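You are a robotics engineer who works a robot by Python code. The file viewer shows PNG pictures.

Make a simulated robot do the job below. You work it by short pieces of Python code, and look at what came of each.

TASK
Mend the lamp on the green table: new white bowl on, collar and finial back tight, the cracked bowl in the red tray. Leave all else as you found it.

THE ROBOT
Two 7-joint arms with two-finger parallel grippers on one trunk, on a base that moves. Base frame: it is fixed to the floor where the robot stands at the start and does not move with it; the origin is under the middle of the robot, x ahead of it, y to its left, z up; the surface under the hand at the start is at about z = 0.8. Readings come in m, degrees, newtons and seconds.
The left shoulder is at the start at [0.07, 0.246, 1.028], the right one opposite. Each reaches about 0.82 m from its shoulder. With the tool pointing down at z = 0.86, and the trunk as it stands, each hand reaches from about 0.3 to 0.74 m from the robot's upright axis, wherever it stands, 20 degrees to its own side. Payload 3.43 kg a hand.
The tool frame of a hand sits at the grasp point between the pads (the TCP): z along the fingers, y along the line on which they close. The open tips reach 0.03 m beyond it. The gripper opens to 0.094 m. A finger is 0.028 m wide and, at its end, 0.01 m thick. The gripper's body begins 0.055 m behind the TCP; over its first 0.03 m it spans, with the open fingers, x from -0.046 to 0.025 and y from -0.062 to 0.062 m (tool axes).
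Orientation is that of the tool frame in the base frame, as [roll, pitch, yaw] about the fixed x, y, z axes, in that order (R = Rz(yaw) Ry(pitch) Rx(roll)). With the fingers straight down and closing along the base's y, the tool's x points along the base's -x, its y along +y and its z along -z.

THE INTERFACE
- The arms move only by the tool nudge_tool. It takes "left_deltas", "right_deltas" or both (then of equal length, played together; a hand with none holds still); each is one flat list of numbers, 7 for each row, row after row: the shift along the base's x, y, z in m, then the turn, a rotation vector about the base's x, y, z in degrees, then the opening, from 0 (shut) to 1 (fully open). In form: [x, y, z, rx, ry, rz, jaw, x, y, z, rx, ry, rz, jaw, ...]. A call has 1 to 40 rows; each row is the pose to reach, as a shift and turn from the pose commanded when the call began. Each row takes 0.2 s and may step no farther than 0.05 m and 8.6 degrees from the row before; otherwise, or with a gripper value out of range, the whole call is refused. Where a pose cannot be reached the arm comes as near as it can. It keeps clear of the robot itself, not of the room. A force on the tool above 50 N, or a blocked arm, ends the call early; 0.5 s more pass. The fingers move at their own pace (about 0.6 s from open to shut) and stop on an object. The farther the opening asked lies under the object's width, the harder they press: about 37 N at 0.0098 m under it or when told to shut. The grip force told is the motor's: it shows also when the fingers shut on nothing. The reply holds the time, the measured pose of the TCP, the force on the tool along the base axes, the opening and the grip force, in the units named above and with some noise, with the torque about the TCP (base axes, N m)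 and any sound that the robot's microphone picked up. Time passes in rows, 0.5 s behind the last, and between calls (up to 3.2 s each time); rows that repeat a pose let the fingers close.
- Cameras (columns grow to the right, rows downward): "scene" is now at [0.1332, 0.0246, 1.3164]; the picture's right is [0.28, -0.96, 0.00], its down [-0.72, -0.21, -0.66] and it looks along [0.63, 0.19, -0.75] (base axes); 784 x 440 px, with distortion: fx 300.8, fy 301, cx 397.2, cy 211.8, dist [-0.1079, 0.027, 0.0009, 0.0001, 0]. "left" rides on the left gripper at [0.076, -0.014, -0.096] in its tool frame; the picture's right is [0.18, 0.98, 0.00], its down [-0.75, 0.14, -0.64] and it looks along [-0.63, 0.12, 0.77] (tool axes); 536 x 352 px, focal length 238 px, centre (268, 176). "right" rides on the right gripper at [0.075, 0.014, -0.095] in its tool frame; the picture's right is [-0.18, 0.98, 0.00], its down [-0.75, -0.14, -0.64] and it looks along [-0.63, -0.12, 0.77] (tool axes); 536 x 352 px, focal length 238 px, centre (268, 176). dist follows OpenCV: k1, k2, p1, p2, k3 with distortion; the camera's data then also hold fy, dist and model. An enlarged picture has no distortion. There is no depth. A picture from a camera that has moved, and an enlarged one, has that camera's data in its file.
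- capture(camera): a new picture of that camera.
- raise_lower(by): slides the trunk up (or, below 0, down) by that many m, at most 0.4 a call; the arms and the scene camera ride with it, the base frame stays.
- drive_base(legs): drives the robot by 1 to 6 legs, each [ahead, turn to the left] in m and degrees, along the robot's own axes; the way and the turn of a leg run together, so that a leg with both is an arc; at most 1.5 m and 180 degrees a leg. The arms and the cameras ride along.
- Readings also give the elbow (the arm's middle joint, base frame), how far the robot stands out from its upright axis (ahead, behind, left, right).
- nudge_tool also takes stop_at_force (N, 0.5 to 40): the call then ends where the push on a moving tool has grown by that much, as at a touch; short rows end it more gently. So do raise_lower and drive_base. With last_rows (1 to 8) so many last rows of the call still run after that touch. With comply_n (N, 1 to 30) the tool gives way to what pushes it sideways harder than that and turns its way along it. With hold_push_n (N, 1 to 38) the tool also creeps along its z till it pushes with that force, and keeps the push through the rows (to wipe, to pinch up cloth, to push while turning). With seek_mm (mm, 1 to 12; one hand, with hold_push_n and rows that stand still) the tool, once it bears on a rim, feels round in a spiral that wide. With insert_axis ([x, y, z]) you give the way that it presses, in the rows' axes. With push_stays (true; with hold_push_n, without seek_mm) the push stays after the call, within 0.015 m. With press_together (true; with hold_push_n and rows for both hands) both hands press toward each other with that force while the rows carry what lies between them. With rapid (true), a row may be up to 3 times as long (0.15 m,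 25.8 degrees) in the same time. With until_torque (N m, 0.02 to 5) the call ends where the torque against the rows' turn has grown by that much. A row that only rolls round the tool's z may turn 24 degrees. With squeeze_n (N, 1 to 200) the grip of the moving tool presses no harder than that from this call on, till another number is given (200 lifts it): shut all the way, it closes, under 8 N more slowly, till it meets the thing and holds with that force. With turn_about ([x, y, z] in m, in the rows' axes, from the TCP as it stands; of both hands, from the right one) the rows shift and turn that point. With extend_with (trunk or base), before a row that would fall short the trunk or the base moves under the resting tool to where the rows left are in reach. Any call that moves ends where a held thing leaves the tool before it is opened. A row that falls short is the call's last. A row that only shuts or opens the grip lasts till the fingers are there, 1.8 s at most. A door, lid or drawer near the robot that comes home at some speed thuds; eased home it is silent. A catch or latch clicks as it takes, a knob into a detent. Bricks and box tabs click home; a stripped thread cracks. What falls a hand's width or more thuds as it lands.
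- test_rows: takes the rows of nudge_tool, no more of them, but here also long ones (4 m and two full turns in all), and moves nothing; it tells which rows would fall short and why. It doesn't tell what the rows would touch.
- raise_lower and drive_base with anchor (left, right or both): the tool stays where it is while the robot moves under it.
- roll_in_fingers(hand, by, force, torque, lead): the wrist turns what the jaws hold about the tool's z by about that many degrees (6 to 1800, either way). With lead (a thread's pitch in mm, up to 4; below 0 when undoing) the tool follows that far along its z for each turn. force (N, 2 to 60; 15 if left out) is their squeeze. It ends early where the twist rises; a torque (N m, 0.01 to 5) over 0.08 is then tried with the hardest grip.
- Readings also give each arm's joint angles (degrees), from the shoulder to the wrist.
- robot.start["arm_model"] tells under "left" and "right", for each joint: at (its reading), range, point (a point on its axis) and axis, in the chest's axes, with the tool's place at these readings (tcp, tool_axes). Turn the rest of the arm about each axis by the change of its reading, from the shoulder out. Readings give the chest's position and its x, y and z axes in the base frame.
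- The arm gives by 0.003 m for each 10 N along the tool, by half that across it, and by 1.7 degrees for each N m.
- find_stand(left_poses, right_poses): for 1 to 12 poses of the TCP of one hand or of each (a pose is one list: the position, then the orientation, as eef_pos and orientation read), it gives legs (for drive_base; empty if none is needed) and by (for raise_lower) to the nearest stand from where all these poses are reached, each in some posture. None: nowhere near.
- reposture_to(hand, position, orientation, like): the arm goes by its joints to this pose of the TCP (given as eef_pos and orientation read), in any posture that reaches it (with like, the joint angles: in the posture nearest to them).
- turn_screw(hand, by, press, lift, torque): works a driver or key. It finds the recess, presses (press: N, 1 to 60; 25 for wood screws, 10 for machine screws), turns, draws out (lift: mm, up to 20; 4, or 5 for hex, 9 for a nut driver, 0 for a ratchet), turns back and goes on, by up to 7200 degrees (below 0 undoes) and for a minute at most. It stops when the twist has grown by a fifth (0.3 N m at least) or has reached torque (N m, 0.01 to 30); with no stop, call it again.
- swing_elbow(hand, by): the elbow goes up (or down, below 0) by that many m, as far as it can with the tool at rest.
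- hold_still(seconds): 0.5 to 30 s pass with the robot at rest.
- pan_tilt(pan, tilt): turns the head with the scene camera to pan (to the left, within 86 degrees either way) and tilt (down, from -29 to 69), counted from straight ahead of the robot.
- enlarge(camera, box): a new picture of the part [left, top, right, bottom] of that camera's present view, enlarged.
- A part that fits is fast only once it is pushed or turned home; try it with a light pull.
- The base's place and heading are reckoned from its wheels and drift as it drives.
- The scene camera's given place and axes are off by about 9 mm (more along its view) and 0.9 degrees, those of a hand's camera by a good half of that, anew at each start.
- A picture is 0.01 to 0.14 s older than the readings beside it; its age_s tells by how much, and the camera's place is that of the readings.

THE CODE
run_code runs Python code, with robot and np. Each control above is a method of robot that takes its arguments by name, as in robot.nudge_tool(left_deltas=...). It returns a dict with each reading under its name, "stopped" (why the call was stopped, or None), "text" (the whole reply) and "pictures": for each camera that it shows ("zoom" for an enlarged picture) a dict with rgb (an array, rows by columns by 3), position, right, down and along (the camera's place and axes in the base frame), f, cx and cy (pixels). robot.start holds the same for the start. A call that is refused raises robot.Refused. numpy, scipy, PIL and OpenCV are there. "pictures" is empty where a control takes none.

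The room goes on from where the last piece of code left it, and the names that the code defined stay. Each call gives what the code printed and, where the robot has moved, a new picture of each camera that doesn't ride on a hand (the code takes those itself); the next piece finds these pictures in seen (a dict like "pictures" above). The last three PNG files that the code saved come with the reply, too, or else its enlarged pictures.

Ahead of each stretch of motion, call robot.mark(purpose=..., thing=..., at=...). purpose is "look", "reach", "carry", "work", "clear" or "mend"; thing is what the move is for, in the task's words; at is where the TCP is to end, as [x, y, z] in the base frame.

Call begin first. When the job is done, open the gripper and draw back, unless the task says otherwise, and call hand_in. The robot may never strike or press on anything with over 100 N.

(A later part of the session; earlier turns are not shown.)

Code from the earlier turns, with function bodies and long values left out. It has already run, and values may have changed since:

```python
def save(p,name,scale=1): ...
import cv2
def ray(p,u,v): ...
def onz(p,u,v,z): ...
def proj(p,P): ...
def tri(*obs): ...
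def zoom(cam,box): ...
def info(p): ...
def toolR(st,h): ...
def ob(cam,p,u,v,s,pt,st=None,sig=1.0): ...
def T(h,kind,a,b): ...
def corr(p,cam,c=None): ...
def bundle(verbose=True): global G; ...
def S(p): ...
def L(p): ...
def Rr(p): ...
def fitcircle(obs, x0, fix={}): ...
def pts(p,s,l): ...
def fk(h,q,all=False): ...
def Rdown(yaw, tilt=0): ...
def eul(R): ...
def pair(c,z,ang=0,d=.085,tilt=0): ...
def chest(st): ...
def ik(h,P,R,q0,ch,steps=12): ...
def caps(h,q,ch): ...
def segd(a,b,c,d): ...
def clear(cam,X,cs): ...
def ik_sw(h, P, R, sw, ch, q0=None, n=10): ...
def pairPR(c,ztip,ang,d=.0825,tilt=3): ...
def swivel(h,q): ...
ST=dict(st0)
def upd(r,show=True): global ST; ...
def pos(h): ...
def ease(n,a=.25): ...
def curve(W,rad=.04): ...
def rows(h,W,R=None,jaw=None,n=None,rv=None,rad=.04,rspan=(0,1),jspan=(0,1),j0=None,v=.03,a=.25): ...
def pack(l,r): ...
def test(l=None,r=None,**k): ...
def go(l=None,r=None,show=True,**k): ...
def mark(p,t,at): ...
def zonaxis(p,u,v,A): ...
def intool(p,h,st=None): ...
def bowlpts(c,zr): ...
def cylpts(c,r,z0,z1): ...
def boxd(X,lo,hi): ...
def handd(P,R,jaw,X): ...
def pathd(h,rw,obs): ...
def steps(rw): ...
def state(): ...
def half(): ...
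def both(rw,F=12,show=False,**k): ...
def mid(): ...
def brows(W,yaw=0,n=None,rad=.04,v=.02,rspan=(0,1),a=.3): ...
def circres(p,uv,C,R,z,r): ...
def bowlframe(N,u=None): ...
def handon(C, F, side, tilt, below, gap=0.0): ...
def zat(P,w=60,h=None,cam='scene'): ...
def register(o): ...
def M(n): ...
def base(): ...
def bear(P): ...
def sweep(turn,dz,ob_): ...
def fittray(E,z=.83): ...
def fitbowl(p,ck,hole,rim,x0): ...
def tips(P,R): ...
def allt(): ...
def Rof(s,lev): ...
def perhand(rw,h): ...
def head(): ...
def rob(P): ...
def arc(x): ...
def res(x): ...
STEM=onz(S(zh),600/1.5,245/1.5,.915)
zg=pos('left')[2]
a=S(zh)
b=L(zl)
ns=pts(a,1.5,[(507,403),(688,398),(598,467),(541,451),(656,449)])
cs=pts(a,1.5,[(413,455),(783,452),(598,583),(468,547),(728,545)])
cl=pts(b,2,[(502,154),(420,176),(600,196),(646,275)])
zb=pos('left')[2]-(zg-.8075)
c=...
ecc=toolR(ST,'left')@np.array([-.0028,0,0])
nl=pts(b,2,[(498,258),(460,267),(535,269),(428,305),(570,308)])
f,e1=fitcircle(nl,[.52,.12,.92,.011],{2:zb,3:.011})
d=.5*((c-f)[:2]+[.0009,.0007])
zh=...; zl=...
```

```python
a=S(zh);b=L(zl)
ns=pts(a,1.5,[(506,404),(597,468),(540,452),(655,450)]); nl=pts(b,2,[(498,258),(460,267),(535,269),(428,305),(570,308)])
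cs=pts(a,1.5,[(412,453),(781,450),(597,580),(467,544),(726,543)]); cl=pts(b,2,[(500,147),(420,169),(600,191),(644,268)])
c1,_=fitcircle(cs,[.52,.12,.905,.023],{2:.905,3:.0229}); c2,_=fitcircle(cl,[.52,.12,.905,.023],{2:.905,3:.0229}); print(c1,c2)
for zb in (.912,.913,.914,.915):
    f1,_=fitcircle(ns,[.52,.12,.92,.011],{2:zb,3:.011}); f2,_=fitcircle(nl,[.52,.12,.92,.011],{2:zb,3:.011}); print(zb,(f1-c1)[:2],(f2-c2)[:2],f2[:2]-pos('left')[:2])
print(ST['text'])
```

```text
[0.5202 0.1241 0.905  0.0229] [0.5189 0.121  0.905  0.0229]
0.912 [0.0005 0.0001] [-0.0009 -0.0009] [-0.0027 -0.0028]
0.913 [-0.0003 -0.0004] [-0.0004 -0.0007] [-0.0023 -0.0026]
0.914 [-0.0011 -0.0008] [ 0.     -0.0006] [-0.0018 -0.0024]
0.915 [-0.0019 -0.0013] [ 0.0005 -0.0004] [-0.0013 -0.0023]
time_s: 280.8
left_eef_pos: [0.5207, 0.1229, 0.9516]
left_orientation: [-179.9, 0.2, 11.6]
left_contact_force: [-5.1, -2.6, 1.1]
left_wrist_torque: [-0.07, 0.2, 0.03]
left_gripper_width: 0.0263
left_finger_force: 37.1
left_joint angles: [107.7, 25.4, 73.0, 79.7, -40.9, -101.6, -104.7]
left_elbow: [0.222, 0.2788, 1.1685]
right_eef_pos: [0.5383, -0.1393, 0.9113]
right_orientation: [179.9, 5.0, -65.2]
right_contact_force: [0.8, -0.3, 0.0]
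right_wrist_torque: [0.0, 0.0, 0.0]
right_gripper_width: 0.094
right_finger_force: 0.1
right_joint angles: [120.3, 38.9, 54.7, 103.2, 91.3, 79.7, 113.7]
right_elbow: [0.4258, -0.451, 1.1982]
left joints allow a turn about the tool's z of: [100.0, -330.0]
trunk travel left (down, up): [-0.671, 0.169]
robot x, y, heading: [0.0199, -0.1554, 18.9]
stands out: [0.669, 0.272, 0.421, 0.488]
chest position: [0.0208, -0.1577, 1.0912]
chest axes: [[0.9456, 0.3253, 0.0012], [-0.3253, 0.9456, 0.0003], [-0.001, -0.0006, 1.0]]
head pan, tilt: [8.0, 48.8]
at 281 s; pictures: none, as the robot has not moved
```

```python
sh=[-.0034,-.0018,0]
lr=np.array([[sh[0]*.5,sh[1]*.5,0,0,0,0,.34],[*sh,0,0,0,.42]]+[[*sh,0,0,190*s,.42] for s in ease(11,.2)])
print(steps(lr))
r=go(lr,show=False); state()
zl=zoom('left',[150,60,390,220]); save(zl,'a.png',2)
zh=zat([STEM[0],STEM[1],.925],32,19); save(zh,'b.png',1.5)
zfull0=zat([STEM[0],STEM[1],.87],55,42); save(zfull0,'c.png',1.5)
```

```text
(np.float64(0.0019), np.float64(21.0))
left [0.5184 0.1232 0.9497] [179.9, 0.4, -158.3] F [ 0.8  0.8 -0.7] T [-0.02, 0.0, 0.03] w 0.0396 q [133.0, 7.5, 32.9, 81.0, -11.5, -74.1, 58.5]
right [ 0.5398 -0.1399  0.9103] [179.8, 5.0, -65.2] F [-0.2 -1.  -0.6] T [-0.04, -0.03, 0.01] w 0.094 q [120.3, 38.9, 54.7, 103.2, 91.3, 79.8, 113.7]
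gap 0.2669 mid [ 0.5291 -0.0083  0.93  ] base [0.0199, -0.1554, 18.9] chest [0.0227, -0.1573, 1.0911] stopped None
at 284 s; pictures: scene, a.png, b.png, c.png
```

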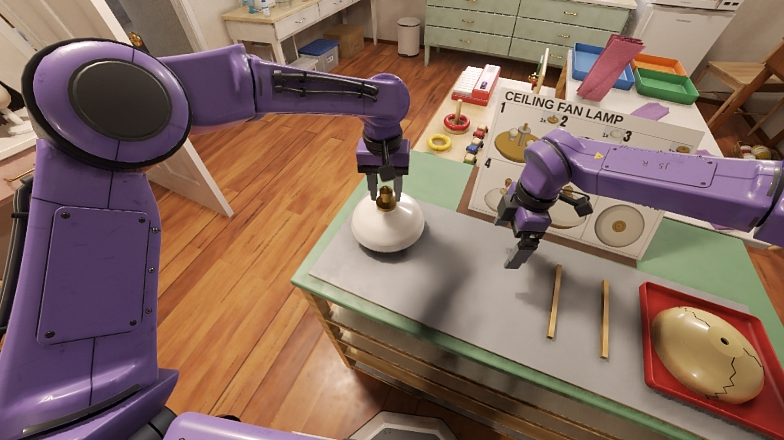

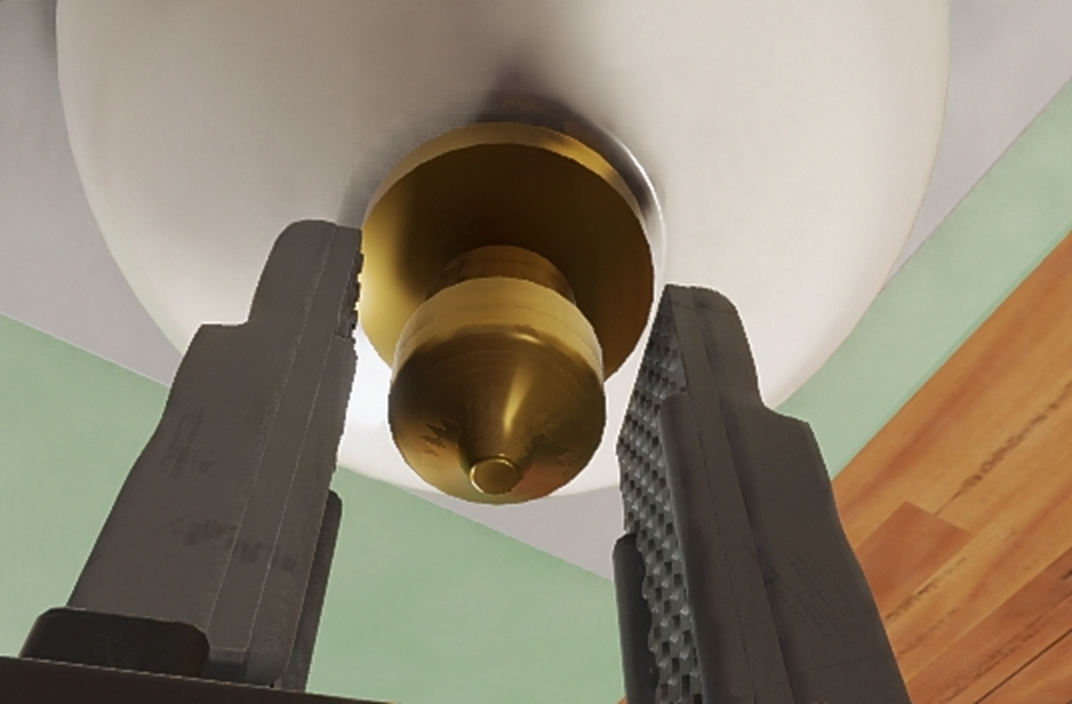

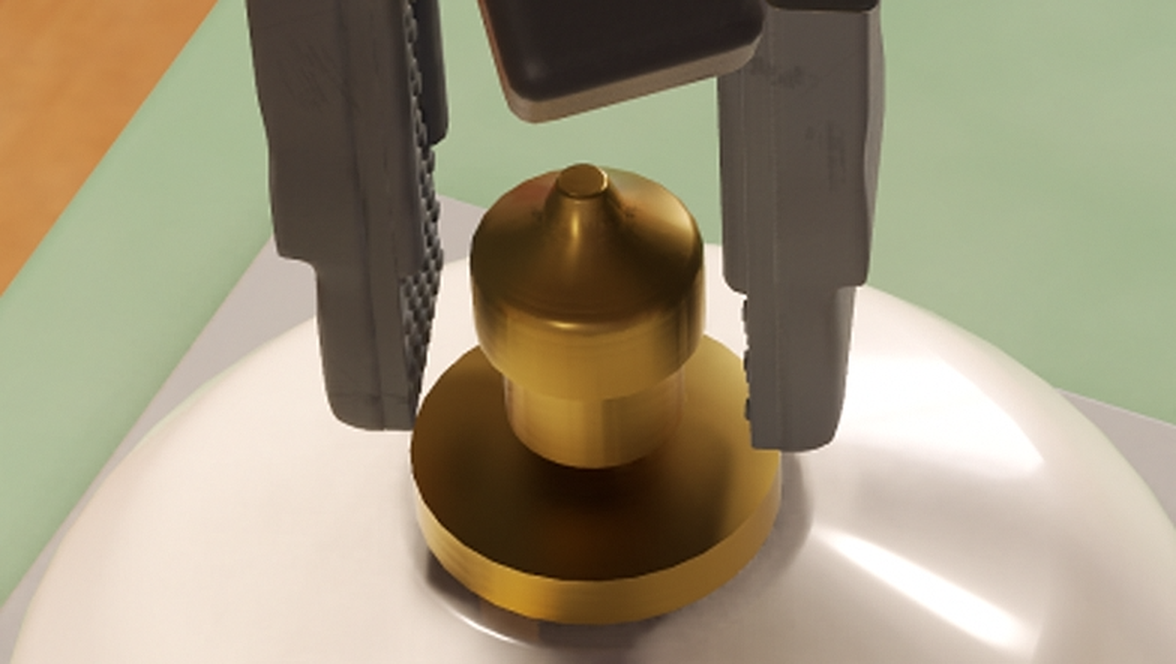

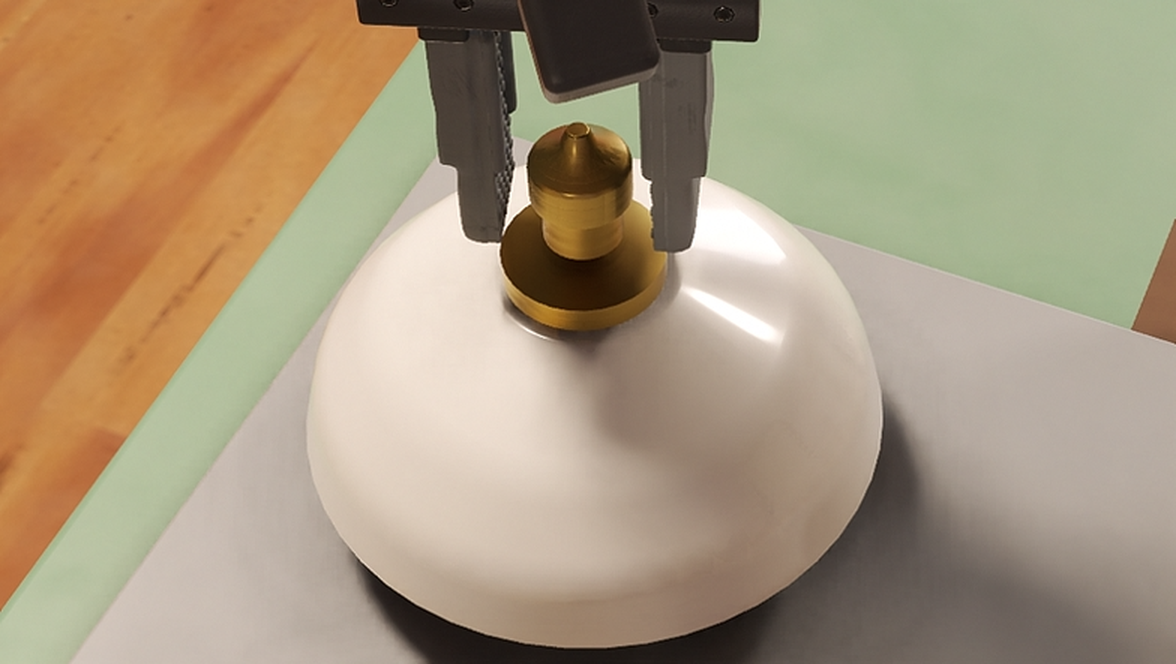

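```python
mark('work','finial',(.519,.1237,.945))
r=upd(robot.roll_in_fingers(hand='left',by=1260,force=15,lead=1.5))
zl=zoom('left',[150,60,390,220]); save(zl,'a.png',2)
zh=zat([STEM[0],STEM[1],.925],32,19); save(zh,'b.png',1.5)
zfull=zat([STEM[0],STEM[1],.87],55,42); save(zfull,'c.png',1.5)
```

```text
time_s: 339.2
left_eef_pos: [0.5186, 0.1229, 0.9458]
left_orientation: [-180.0, 0.3, 82.3]
left_contact_force: [-0.3, 0.2, 0.8]
left_mean force: [-0.09, 0.12, 0.02]
left_wrist_torque: [-0.01, -0.03, 0.02]
left_gripper_width: 0.042
left_finger_force: 0.1
left_joint angles: [122.4, 18.6, 50.6, 80.9, -28.7, -84.6, -46.9]
left_elbow: [0.2184, 0.2447, 1.2254]
right_eef_pos: [0.5398, -0.14, 0.9102]
right_orientation: [179.8, 5.0, -65.2]
right_contact_force: [0.6, -0.2, 0.5]
right_mean force: [0.07, 0.07, -0.15]
right_wrist_torque: [0.0, -0.02, 0.03]
right_gripper_width: 0.094
right_finger_force: 0.2
right_joint angles: [120.3, 38.9, 54.7, 103.2, 91.3, 79.8, 113.7]
right_elbow: [0.4258, -0.451, 1.1982]
trunk travel left (down, up): [-0.671, 0.169]
robot x, y, heading: [0.0199, -0.1554, 18.9]
stands out: [0.619, 0.272, 0.396, 0.487]
chest position: [0.0227, -0.1574, 1.0911]
chest axes: [[0.9457, 0.3251, -0.0002], [-0.3251, 0.9457, 0.0001], [0.0002, 0.0, 1.0]]
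head pan, tilt: [8.0, 48.8]
fingers rolled: 1259.0
strokes: 8
at 339 s; pictures: scene, a.png, b.png, c.png
```

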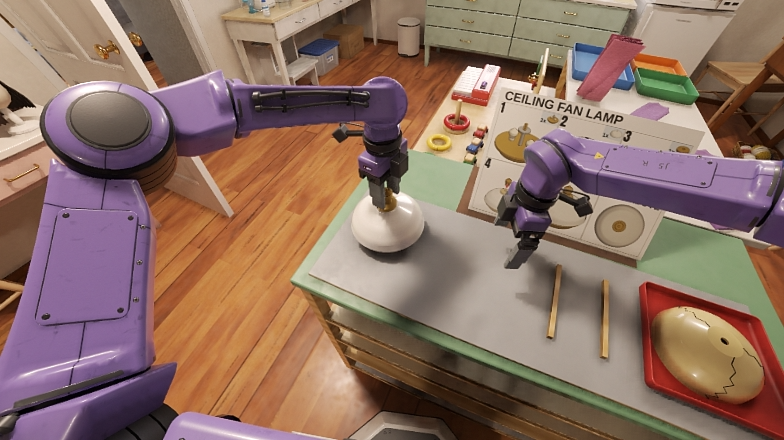

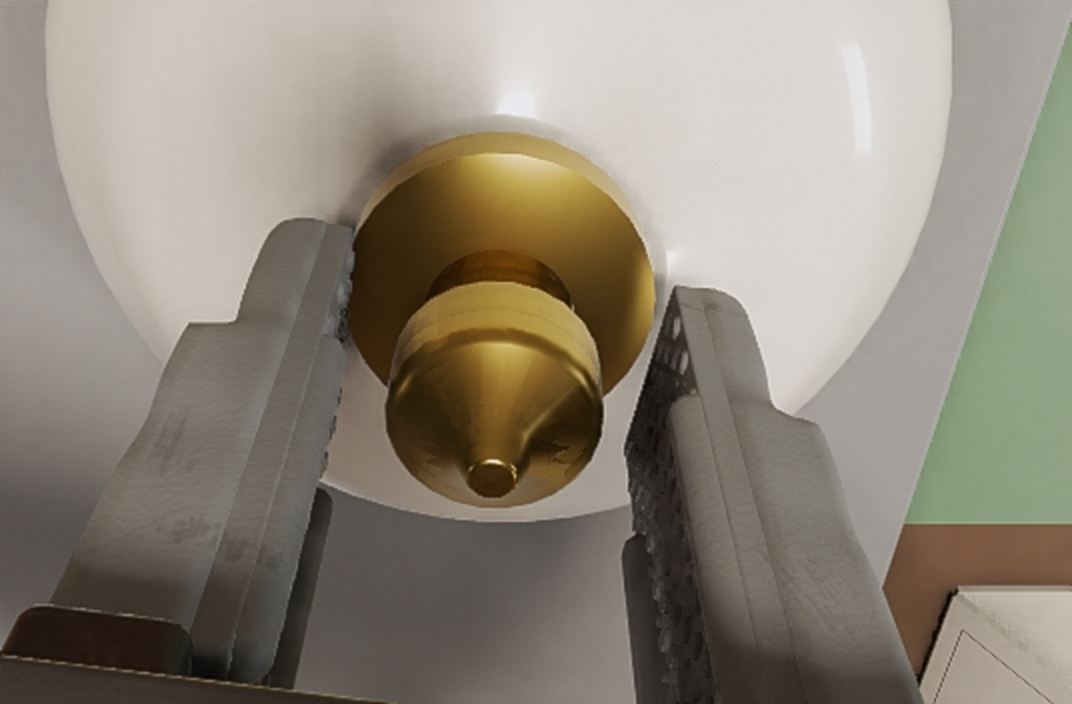

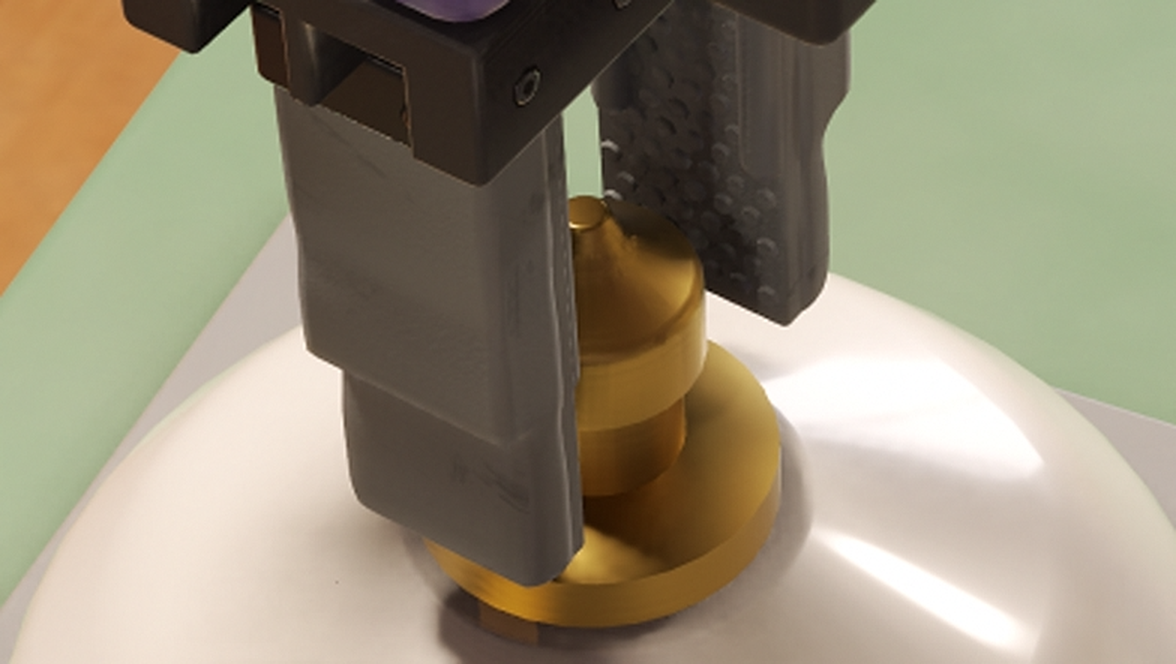

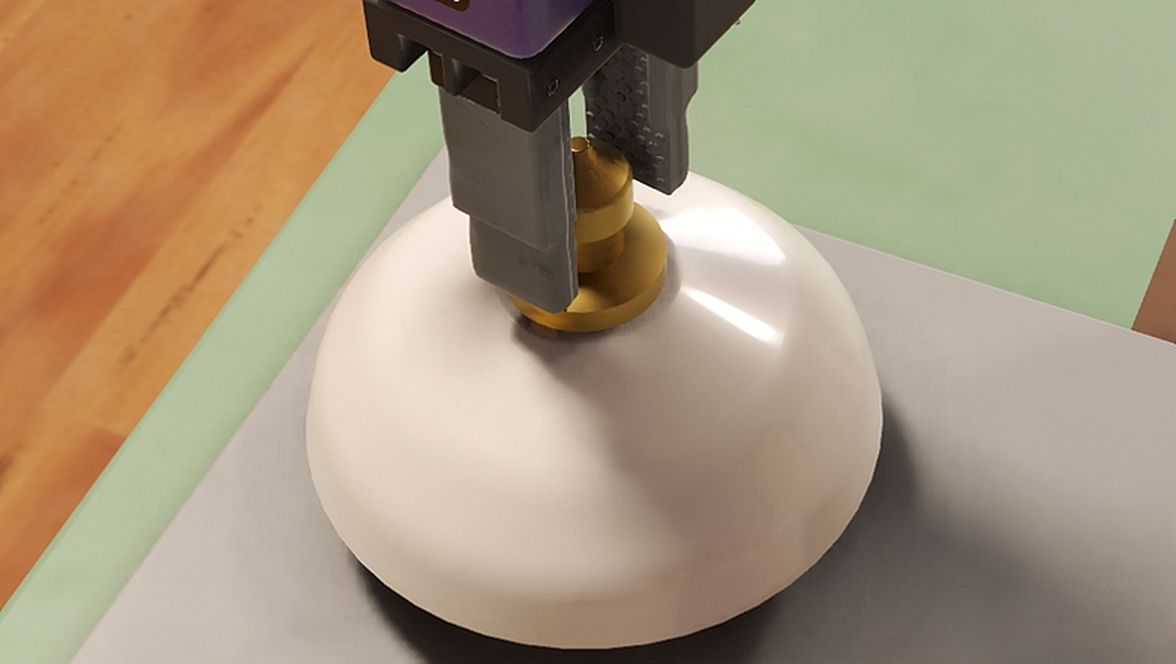

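```python
a=S(zh)
c1,_=fitcircle(pts(a,1.5,[(781,452),(600,583),(726,546),(720,345),(470,549)]),[.52,.12,.905,.023],{2:.9049,3:.0229}); print(c1,_)
print(fitcircle(pts(a,1.5,[(598,496),(655,479),(687,432)]),[.52,.12,.91,.011],{0:c1[0],1:c1[1],3:.011}), zonaxis(a,585/1.5,212/1.5,c1[:2]))
b=L(zl); c2,_=fitcircle(pts(b,2,[(497,153),(420,174),(600,195),(655,295),(640,355),(365,360)]),[.52,.12,.905,.023],{2:.9049,3:.0229}); print(c2,_)
print(fitcircle(pts(b,2,[(498,250),(460,259),(535,260),(428,297),(570,298)]),[.52,.12,.91,.011],{0:c2[0],1:c2[1],3:.011}), zonaxis(b,491/2,477/2,c2[:2]))
print('at the start: bottom 0.9077, tip 0.9454')
```

```text
[0.5198 0.1237 0.9049 0.0229] 0.0003170927802224714
(array([0.5198, 0.1237, 0.9077, 0.011 ]), np.float64(0.00010387232287020591)) [0.5199 0.1236 0.9454]
[0.52   0.122  0.9049 0.0229] 0.0004893867932265136
(array([0.52  , 0.122 , 0.9088, 0.011 ]), np.float64(0.0002029934301413308)) [0.5198 0.122  0.9456]
at the start: bottom 0.9077, tip 0.9454
at 339 s; pictures: none, as the robot has not moved
```

```python
def rimsig(p):
    g=cv2.GaussianBlur(p['rgb'].astype(np.float32).mean(2),(0,0),.8); q=S(p); A=np.radians(np.arange(165,265,.25)); rs=np.arange(.078,.091,.0001); out=[]
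    from scipy.ndimage import map_coordinates
    for t in A:
        uv=proj(q,np.stack([.5198+rs*np.cos(t),.1233+rs*np.sin(t),rs*0+.839],1)); v=map_coordinates(g,[uv[:,1],uv[:,0]],order=1); d=np.clip(-np.diff(v),0,None)**3; out.append((d*rs[:-1]).sum()/d.sum())
    out=np.array(out); out-=np.polyval(np.polyfit(A-A.mean(),out,6),A-A.mean())
    sp={n:(out*np.hanning(len(A))*np.exp(-1j*n*A)).sum() for n in range(20,80)}; n=max(sp,key=lambda k:abs(sp[k]))
    return n,{k:round(float(-np.degrees(np.angle(sp[k]))/k),2) for k in (32,40,48)},round(abs(sp[n])*1000,2)
print(rimsig(zfull0),rimsig(zfull))
mark('work','finial',(.519,.1237,.9455))
lr=np.array([[0,0,0,0,0,0,0]]+[[0,0,-.0015*a_/360,0,0,-a_,0] for a_ in np.arange(3,61,3)])
r=go(lr,until_torque=.15)
zfull2=zat([STEM[0],STEM[1],.87],55,42); save(zfull2,'c.png',1.5); print(rimsig(zfull2))
```

```text
(20, {32: 3.5, 40: -1.03, 48: 3.71}, np.float64(20.72)) (49, {32: 0.22, 40: -3.58, 48: -0.72}, np.float64(7.82))
time_s: 340.5
left_eef_pos: [0.5184, 0.1226, 0.946]
left_orientation: [179.9, 0.2, 81.4]
left_contact_force: [-0.2, 0.5, 1.0]
left_wrist_torque: [-0.01, 0.02, -0.16]
left_gripper_width: 0.0265
left_finger_force: 36.7
left_joint angles: [122.4, 18.6, 50.6, 80.9, -28.7, -84.7, -47.9]
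left_elbow: [0.2202, 0.2448, 1.2238]
right_eef_pos: [0.5397, -0.14, 0.9103]
right_orientation: [179.9, 5.0, -65.2]
right_contact_force: [0.3, -0.7, -0.1]
right_wrist_torque: [0.02, -0.01, -0.01]
right_gripper_width: 0.094
right_finger_force: 0.0
right_joint angles: [120.3, 38.9, 54.7, 103.2, 91.3, 79.8, 113.7]
right_elbow: [0.4258, -0.451, 1.1982]
left joints allow a turn about the tool's z of: [170.0, -220.0]
trunk travel left (down, up): [-0.671, 0.169]
robot x, y, heading: [0.0199, -0.1554, 18.9]
stands out: [0.619, 0.272, 0.396, 0.487]
chest position: [0.0225, -0.1574, 1.0912]
chest axes: [[0.9457, 0.3252, 0.0], [-0.3252, 0.9457, 0.0], [0.0001, 0.0, 1.0]]
head pan, tilt: [8.0, 48.8]
stopped in row 3 (left hand): the torque grew by the amount asked; the commanded pose is now the measured one
(49, {32: 4.65, 40: -0.18, 48: -0.79}, np.float64(6.71))
at 340 s; pictures: scene, c.png
```

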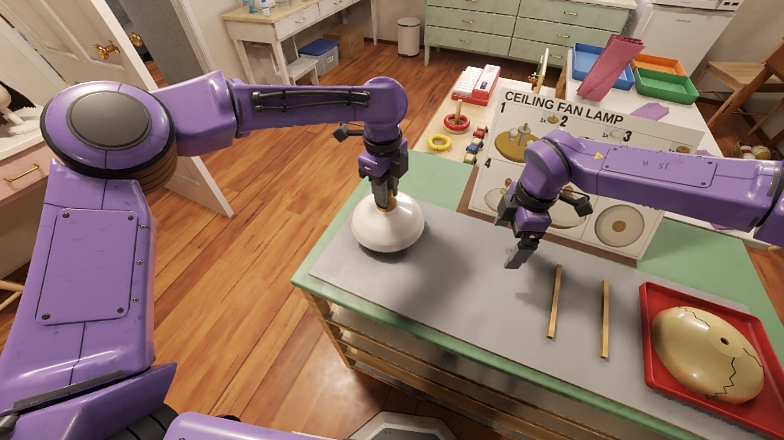

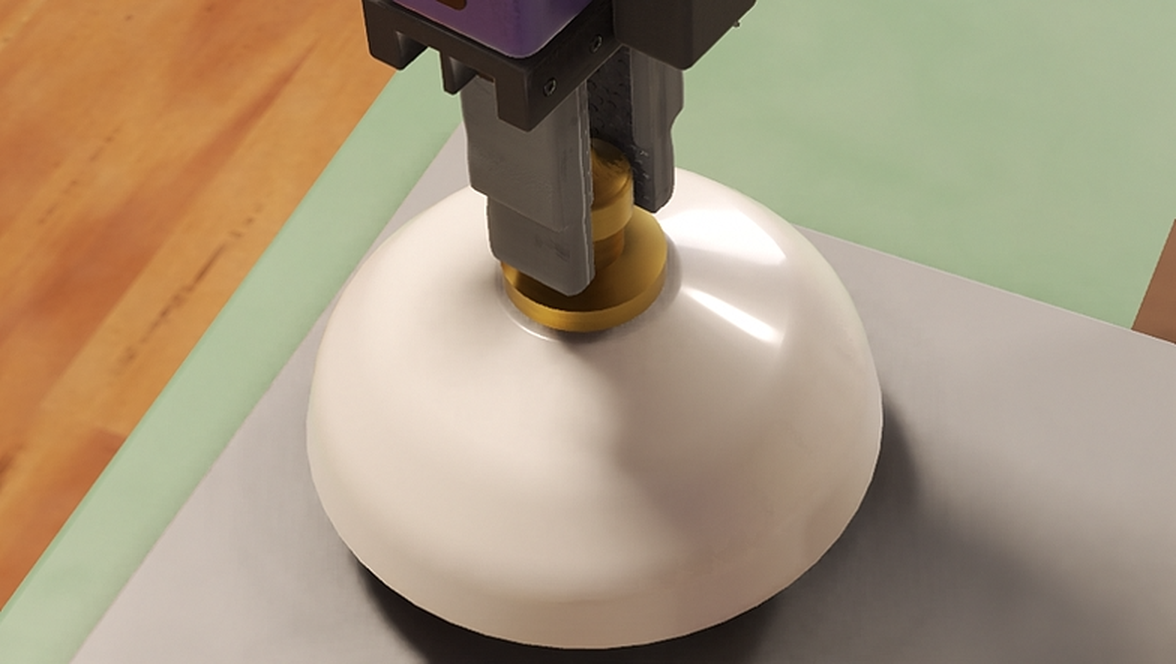

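```python
zl0=zoom('left',[150,60,390,220])
lr=np.array([[0,0,0,0,0,-a_,0] for a_ in np.arange(1,14.1,1.)])
r=go(lr,until_torque=.42)
zfull3=zat([STEM[0],STEM[1],.87],55,42); save(zfull3,'c.png',1.5); print(rimsig(zfull3))
zl=zoom('left',[150,60,390,220]); save(zl0,'a.png',2); save(zl,'b.png',2)
```

```text
time_s: 344.6
left_eef_pos: [0.5185, 0.1228, 0.946]
left_orientation: [-180.0, 0.2, 68.7]
left_contact_force: [-0.4, 0.1, 0.4]
left_wrist_torque: [0.02, 0.0, 0.34]
left_gripper_width: 0.0265
left_finger_force: 36.7
left_joint angles: [120.9, 19.6, 52.9, 80.8, -30.2, -86.4, -59.0]
left_elbow: [0.2198, 0.2525, 1.2222]
right_eef_pos: [0.5397, -0.14, 0.9103]
right_orientation: [179.9, 5.0, -65.2]
right_contact_force: [-0.1, 0.0, -0.4]
right_wrist_torque: [-0.03, -0.01, -0.03]
right_gripper_width: 0.094
right_finger_force: 0.1
right_joint angles: [120.3, 38.9, 54.7, 103.2, 91.3, 79.8, 113.7]
right_elbow: [0.4258, -0.451, 1.1982]
left joints allow a turn about the tool's z of: [160.0, -230.0]
trunk travel left (down, up): [-0.671, 0.169]
robot x, y, heading: [0.0199, -0.1554, 18.9]
stands out: [0.622, 0.272, 0.4, 0.487]
chest position: [0.0225, -0.1574, 1.0911]
chest axes: [[0.9457, 0.3251, 0.0], [-0.3251, 0.9457, 0.0001], [0.0001, 0.0, 1.0]]
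head pan, tilt: [8.0, 48.8]
(49, {32: 4.28, 40: 2.28, 48: -0.88}, np.float64(6.67))
at 345 s; pictures: scene, c.png, a.png, b.png
```

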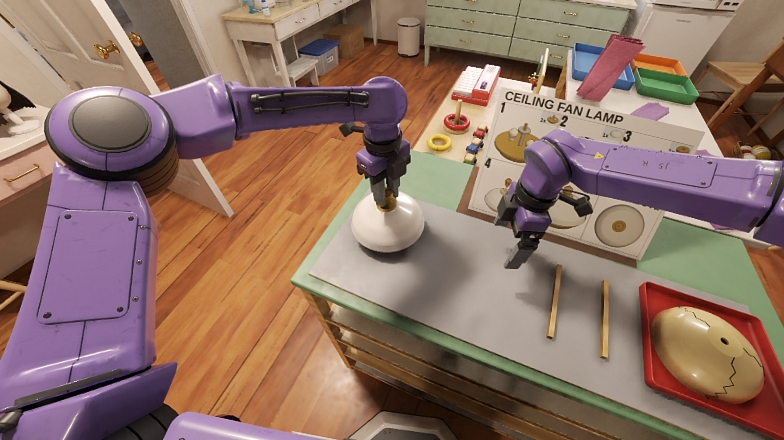

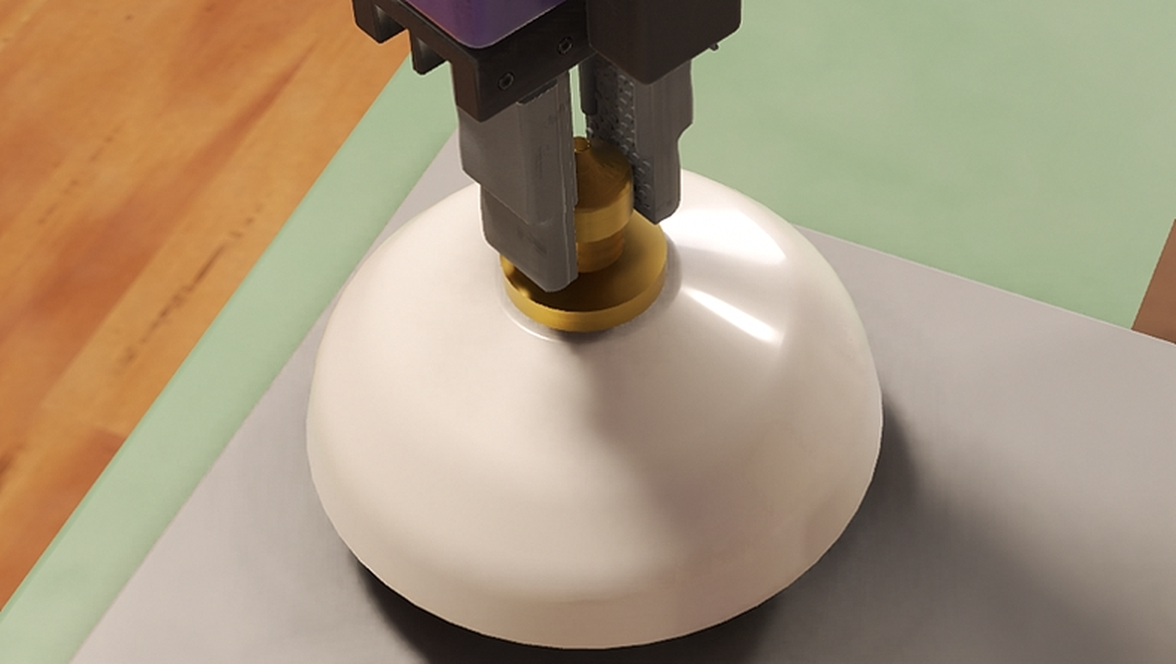

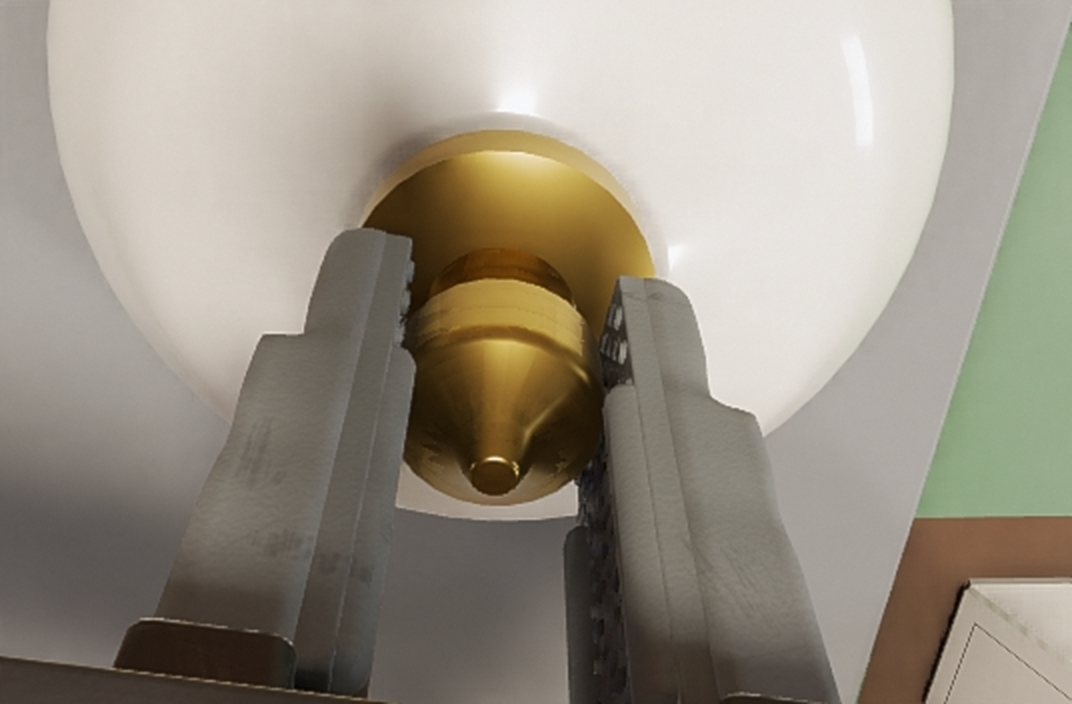

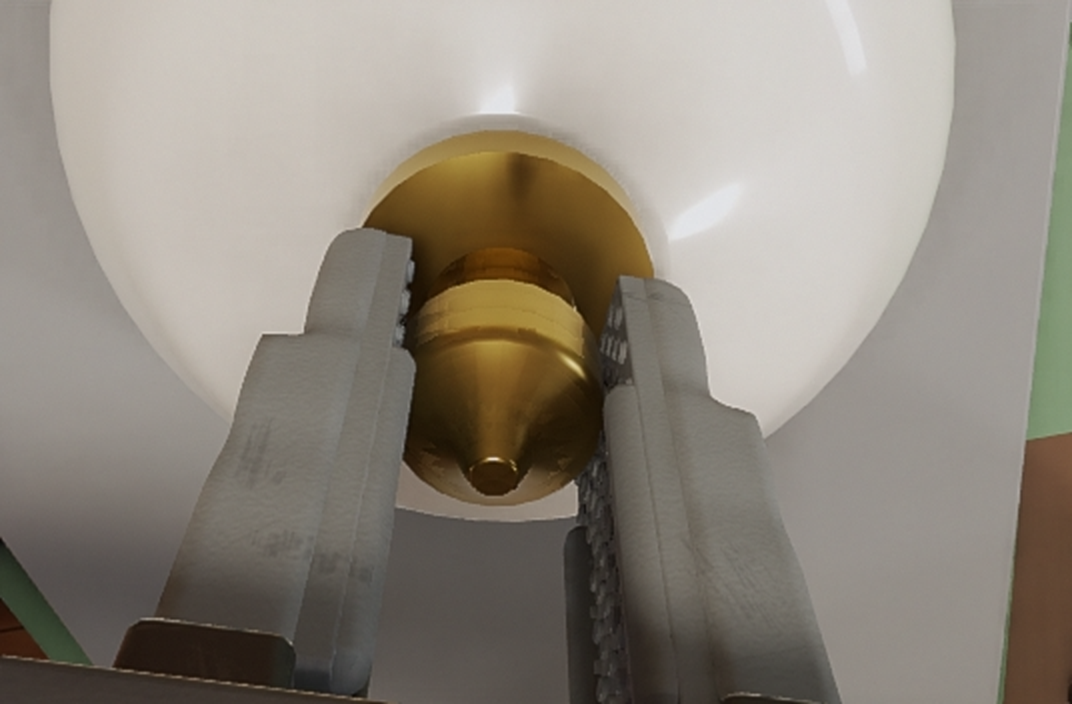

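```python
lr=np.array([[0,0,0,0,0,-a_,0] for a_ in np.arange(1,5.1,1.)])
r=go(lr,until_torque=.2)
zfull4=zat([STEM[0],STEM[1],.87],55,42); save(zfull4,'c.png',1.5); print(rimsig(zfull4))
zl=zoom('left',[150,60,390,220]); save(zl,'b.png',2)
```

```text
time_s: 346.0
left_eef_pos: [0.5185, 0.1228, 0.9461]
left_orientation: [-180.0, 0.2, 63.8]
left_contact_force: [-0.9, 0.0, 0.2]
left_wrist_torque: [0.01, 0.01, 0.41]
left_gripper_width: 0.0265
left_finger_force: 36.9
left_joint angles: [120.3, 19.9, 53.8, 80.7, -30.8, -87.1, -63.4]
left_elbow: [0.2193, 0.2545, 1.2166]
right_eef_pos: [0.5396, -0.1399, 0.9103]
right_orientation: [179.9, 5.0, -65.2]
right_contact_force: [0.3, 0.1, 0.4]
right_wrist_torque: [0.02, 0.0, 0.0]
right_gripper_width: 0.094
right_finger_force: 0.0
right_joint angles: [120.3, 38.9, 54.7, 103.2, 91.3, 79.8, 113.7]
right_elbow: [0.4258, -0.451, 1.1982]
left joints allow a turn about the tool's z of: [150.0, -240.0]
trunk travel left (down, up): [-0.671, 0.169]
robot x, y, heading: [0.0199, -0.1554, 18.9]
stands out: [0.629, 0.272, 0.402, 0.487]
chest position: [0.0225, -0.1574, 1.0911]
chest axes: [[0.9456, 0.3252, 0.0], [-0.3252, 0.9456, 0.0], [0.0, 0.0, 1.0]]
head pan, tilt: [8.0, 48.8]
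(49, {32: 3.64, 40: -2.16, 48: -1.02}, np.float64(6.47))
at 346 s; pictures: scene, c.png, b.png
```

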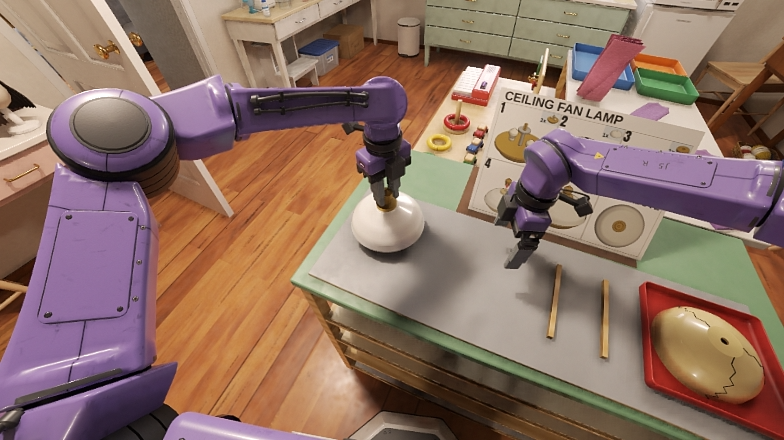

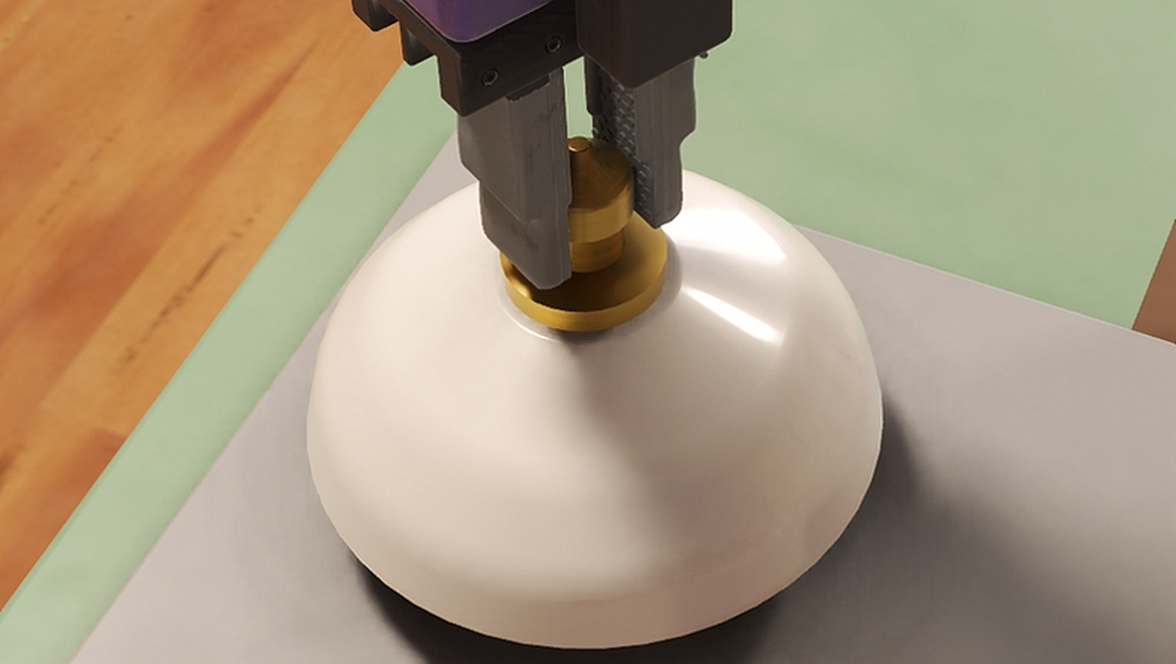

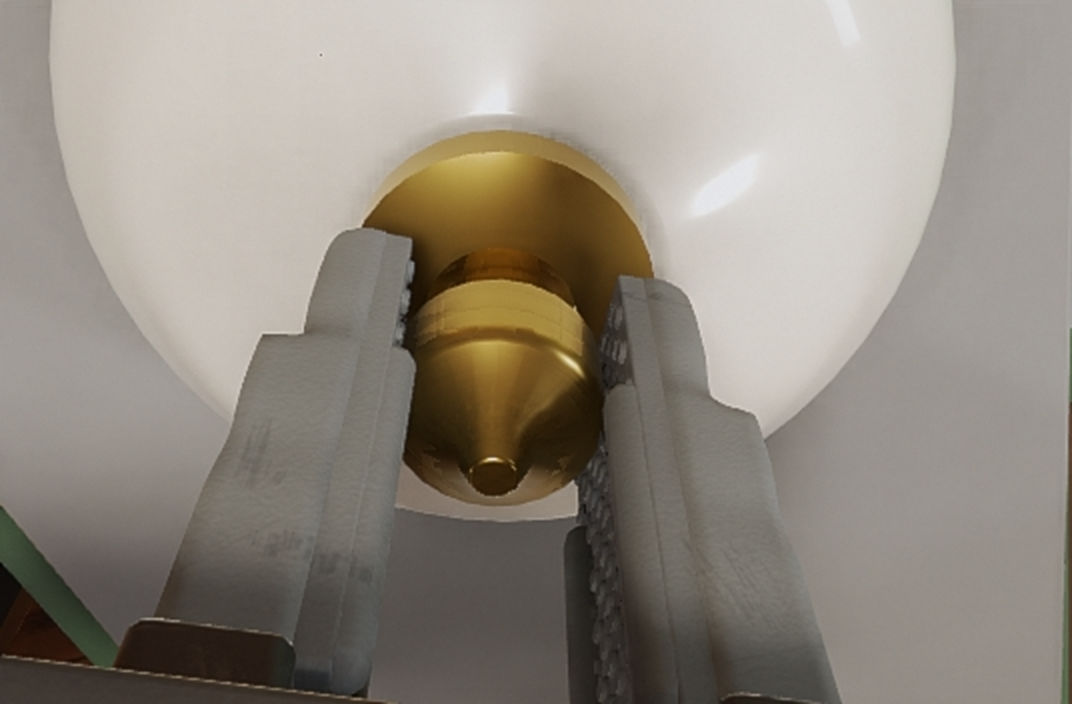

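```python
p=pos('left'); PL=np.array([.41,.23,1.05])
lr=rows('left',[p+[0,0,.085],PL],R=Rdown(90),j0=.5,jaw=1,n=12,rad=.04,jspan=(0,.4),rspan=(.2,1)); lr=np.vstack([[[0,0,0,0,0,0,.5]],lr])
rr=rows('right',[(.46,-.22,1.02)],n=13)
t=robot.test_rows(**pack(lr,rr))['text']; print(t)
if t.startswith('every'):
    mark('clear','finial',PL)
    r=go(lr,rr,show=False); state()
    zf=zat([STEM[0],STEM[1],.88],55,42); save(zf,'a.png',1.5)
    zh=zat([STEM[0],STEM[1],.92],32,19); save(zh,'b.png',1.5)
    zt_=zat(M([.52,-.47,.83]),120,85); save(zt_,'c.png',1.5)
```

```text
every row is in reach
left [0.4102 0.2304 1.0496] [-179.9, 0.0, 89.1] F [-0.5  0.7  0.1] T [0.02, -0.02, -0.04] w 0.0933 q [145.6, 42.5, 43.1, 99.6, -22.7, -99.1, -41.4]
right [ 0.4601 -0.2191  1.0181] [179.9, 5.0, -65.1] F [-0.2  0.2 -0.1] T [0.01, 0.03, 0.02] w 0.094 q [143.5, 58.2, 53.4, 123.9, 90.7, 98.3, 109.5]
gap 0.4534 mid [0.4352 0.0057 1.0339] base [0.0199, -0.1554, 18.9] chest [0.0212, -0.1578, 1.0916] stopped None
at 349 s; pictures: scene, a.png, b.png, c.png
```

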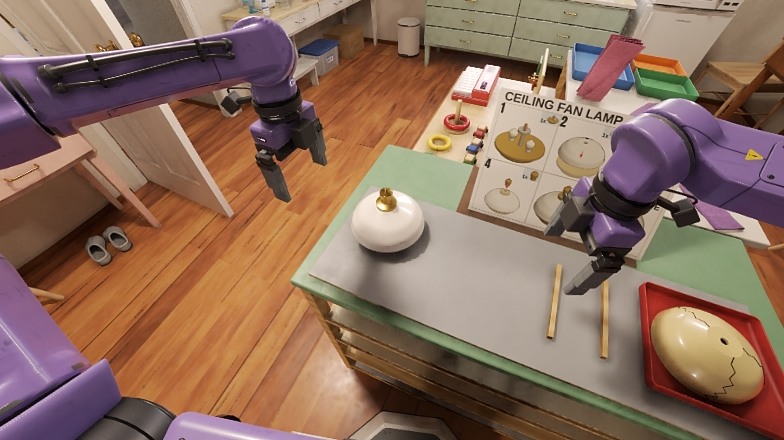

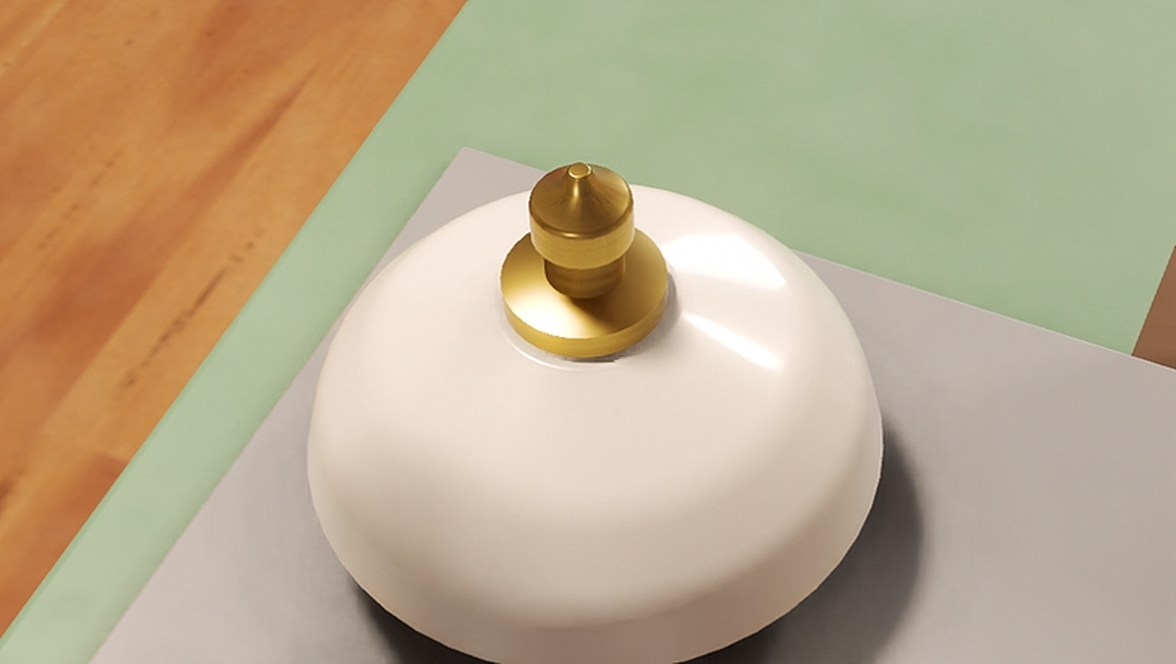

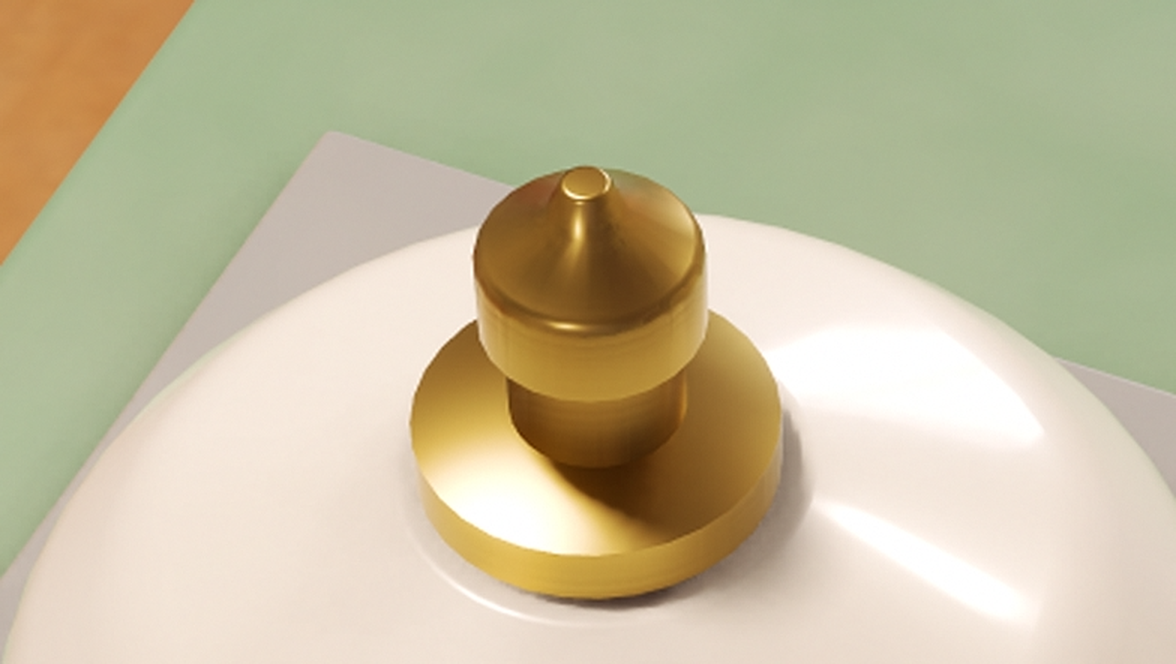

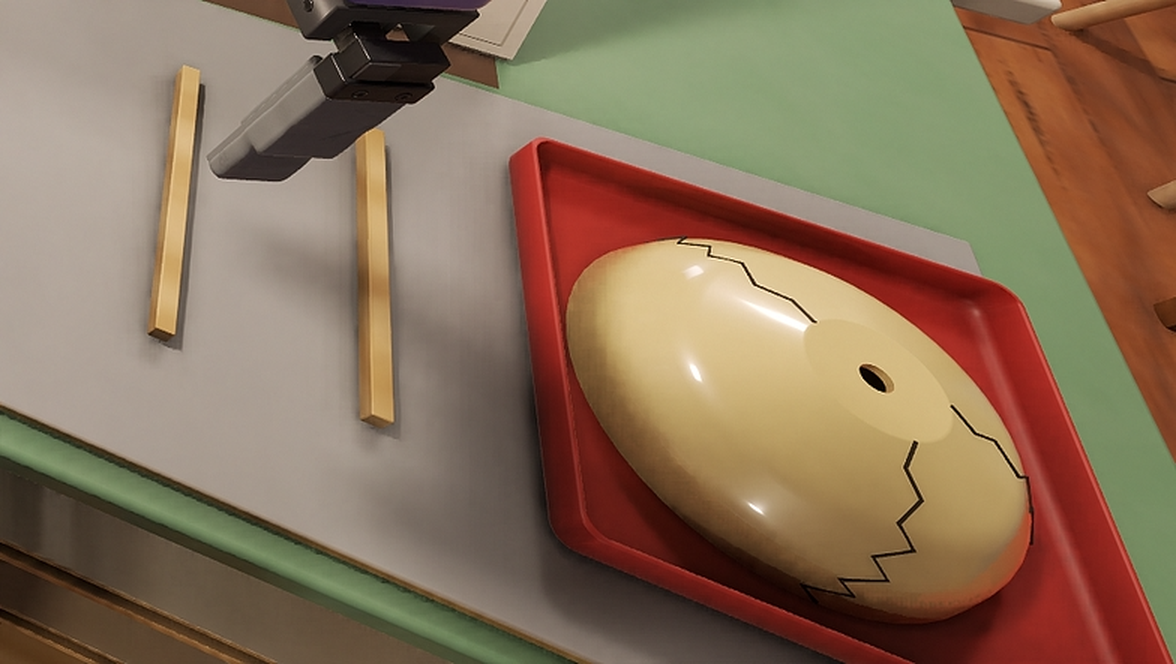

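Request:
hand_in()

```text
Handed in.
```

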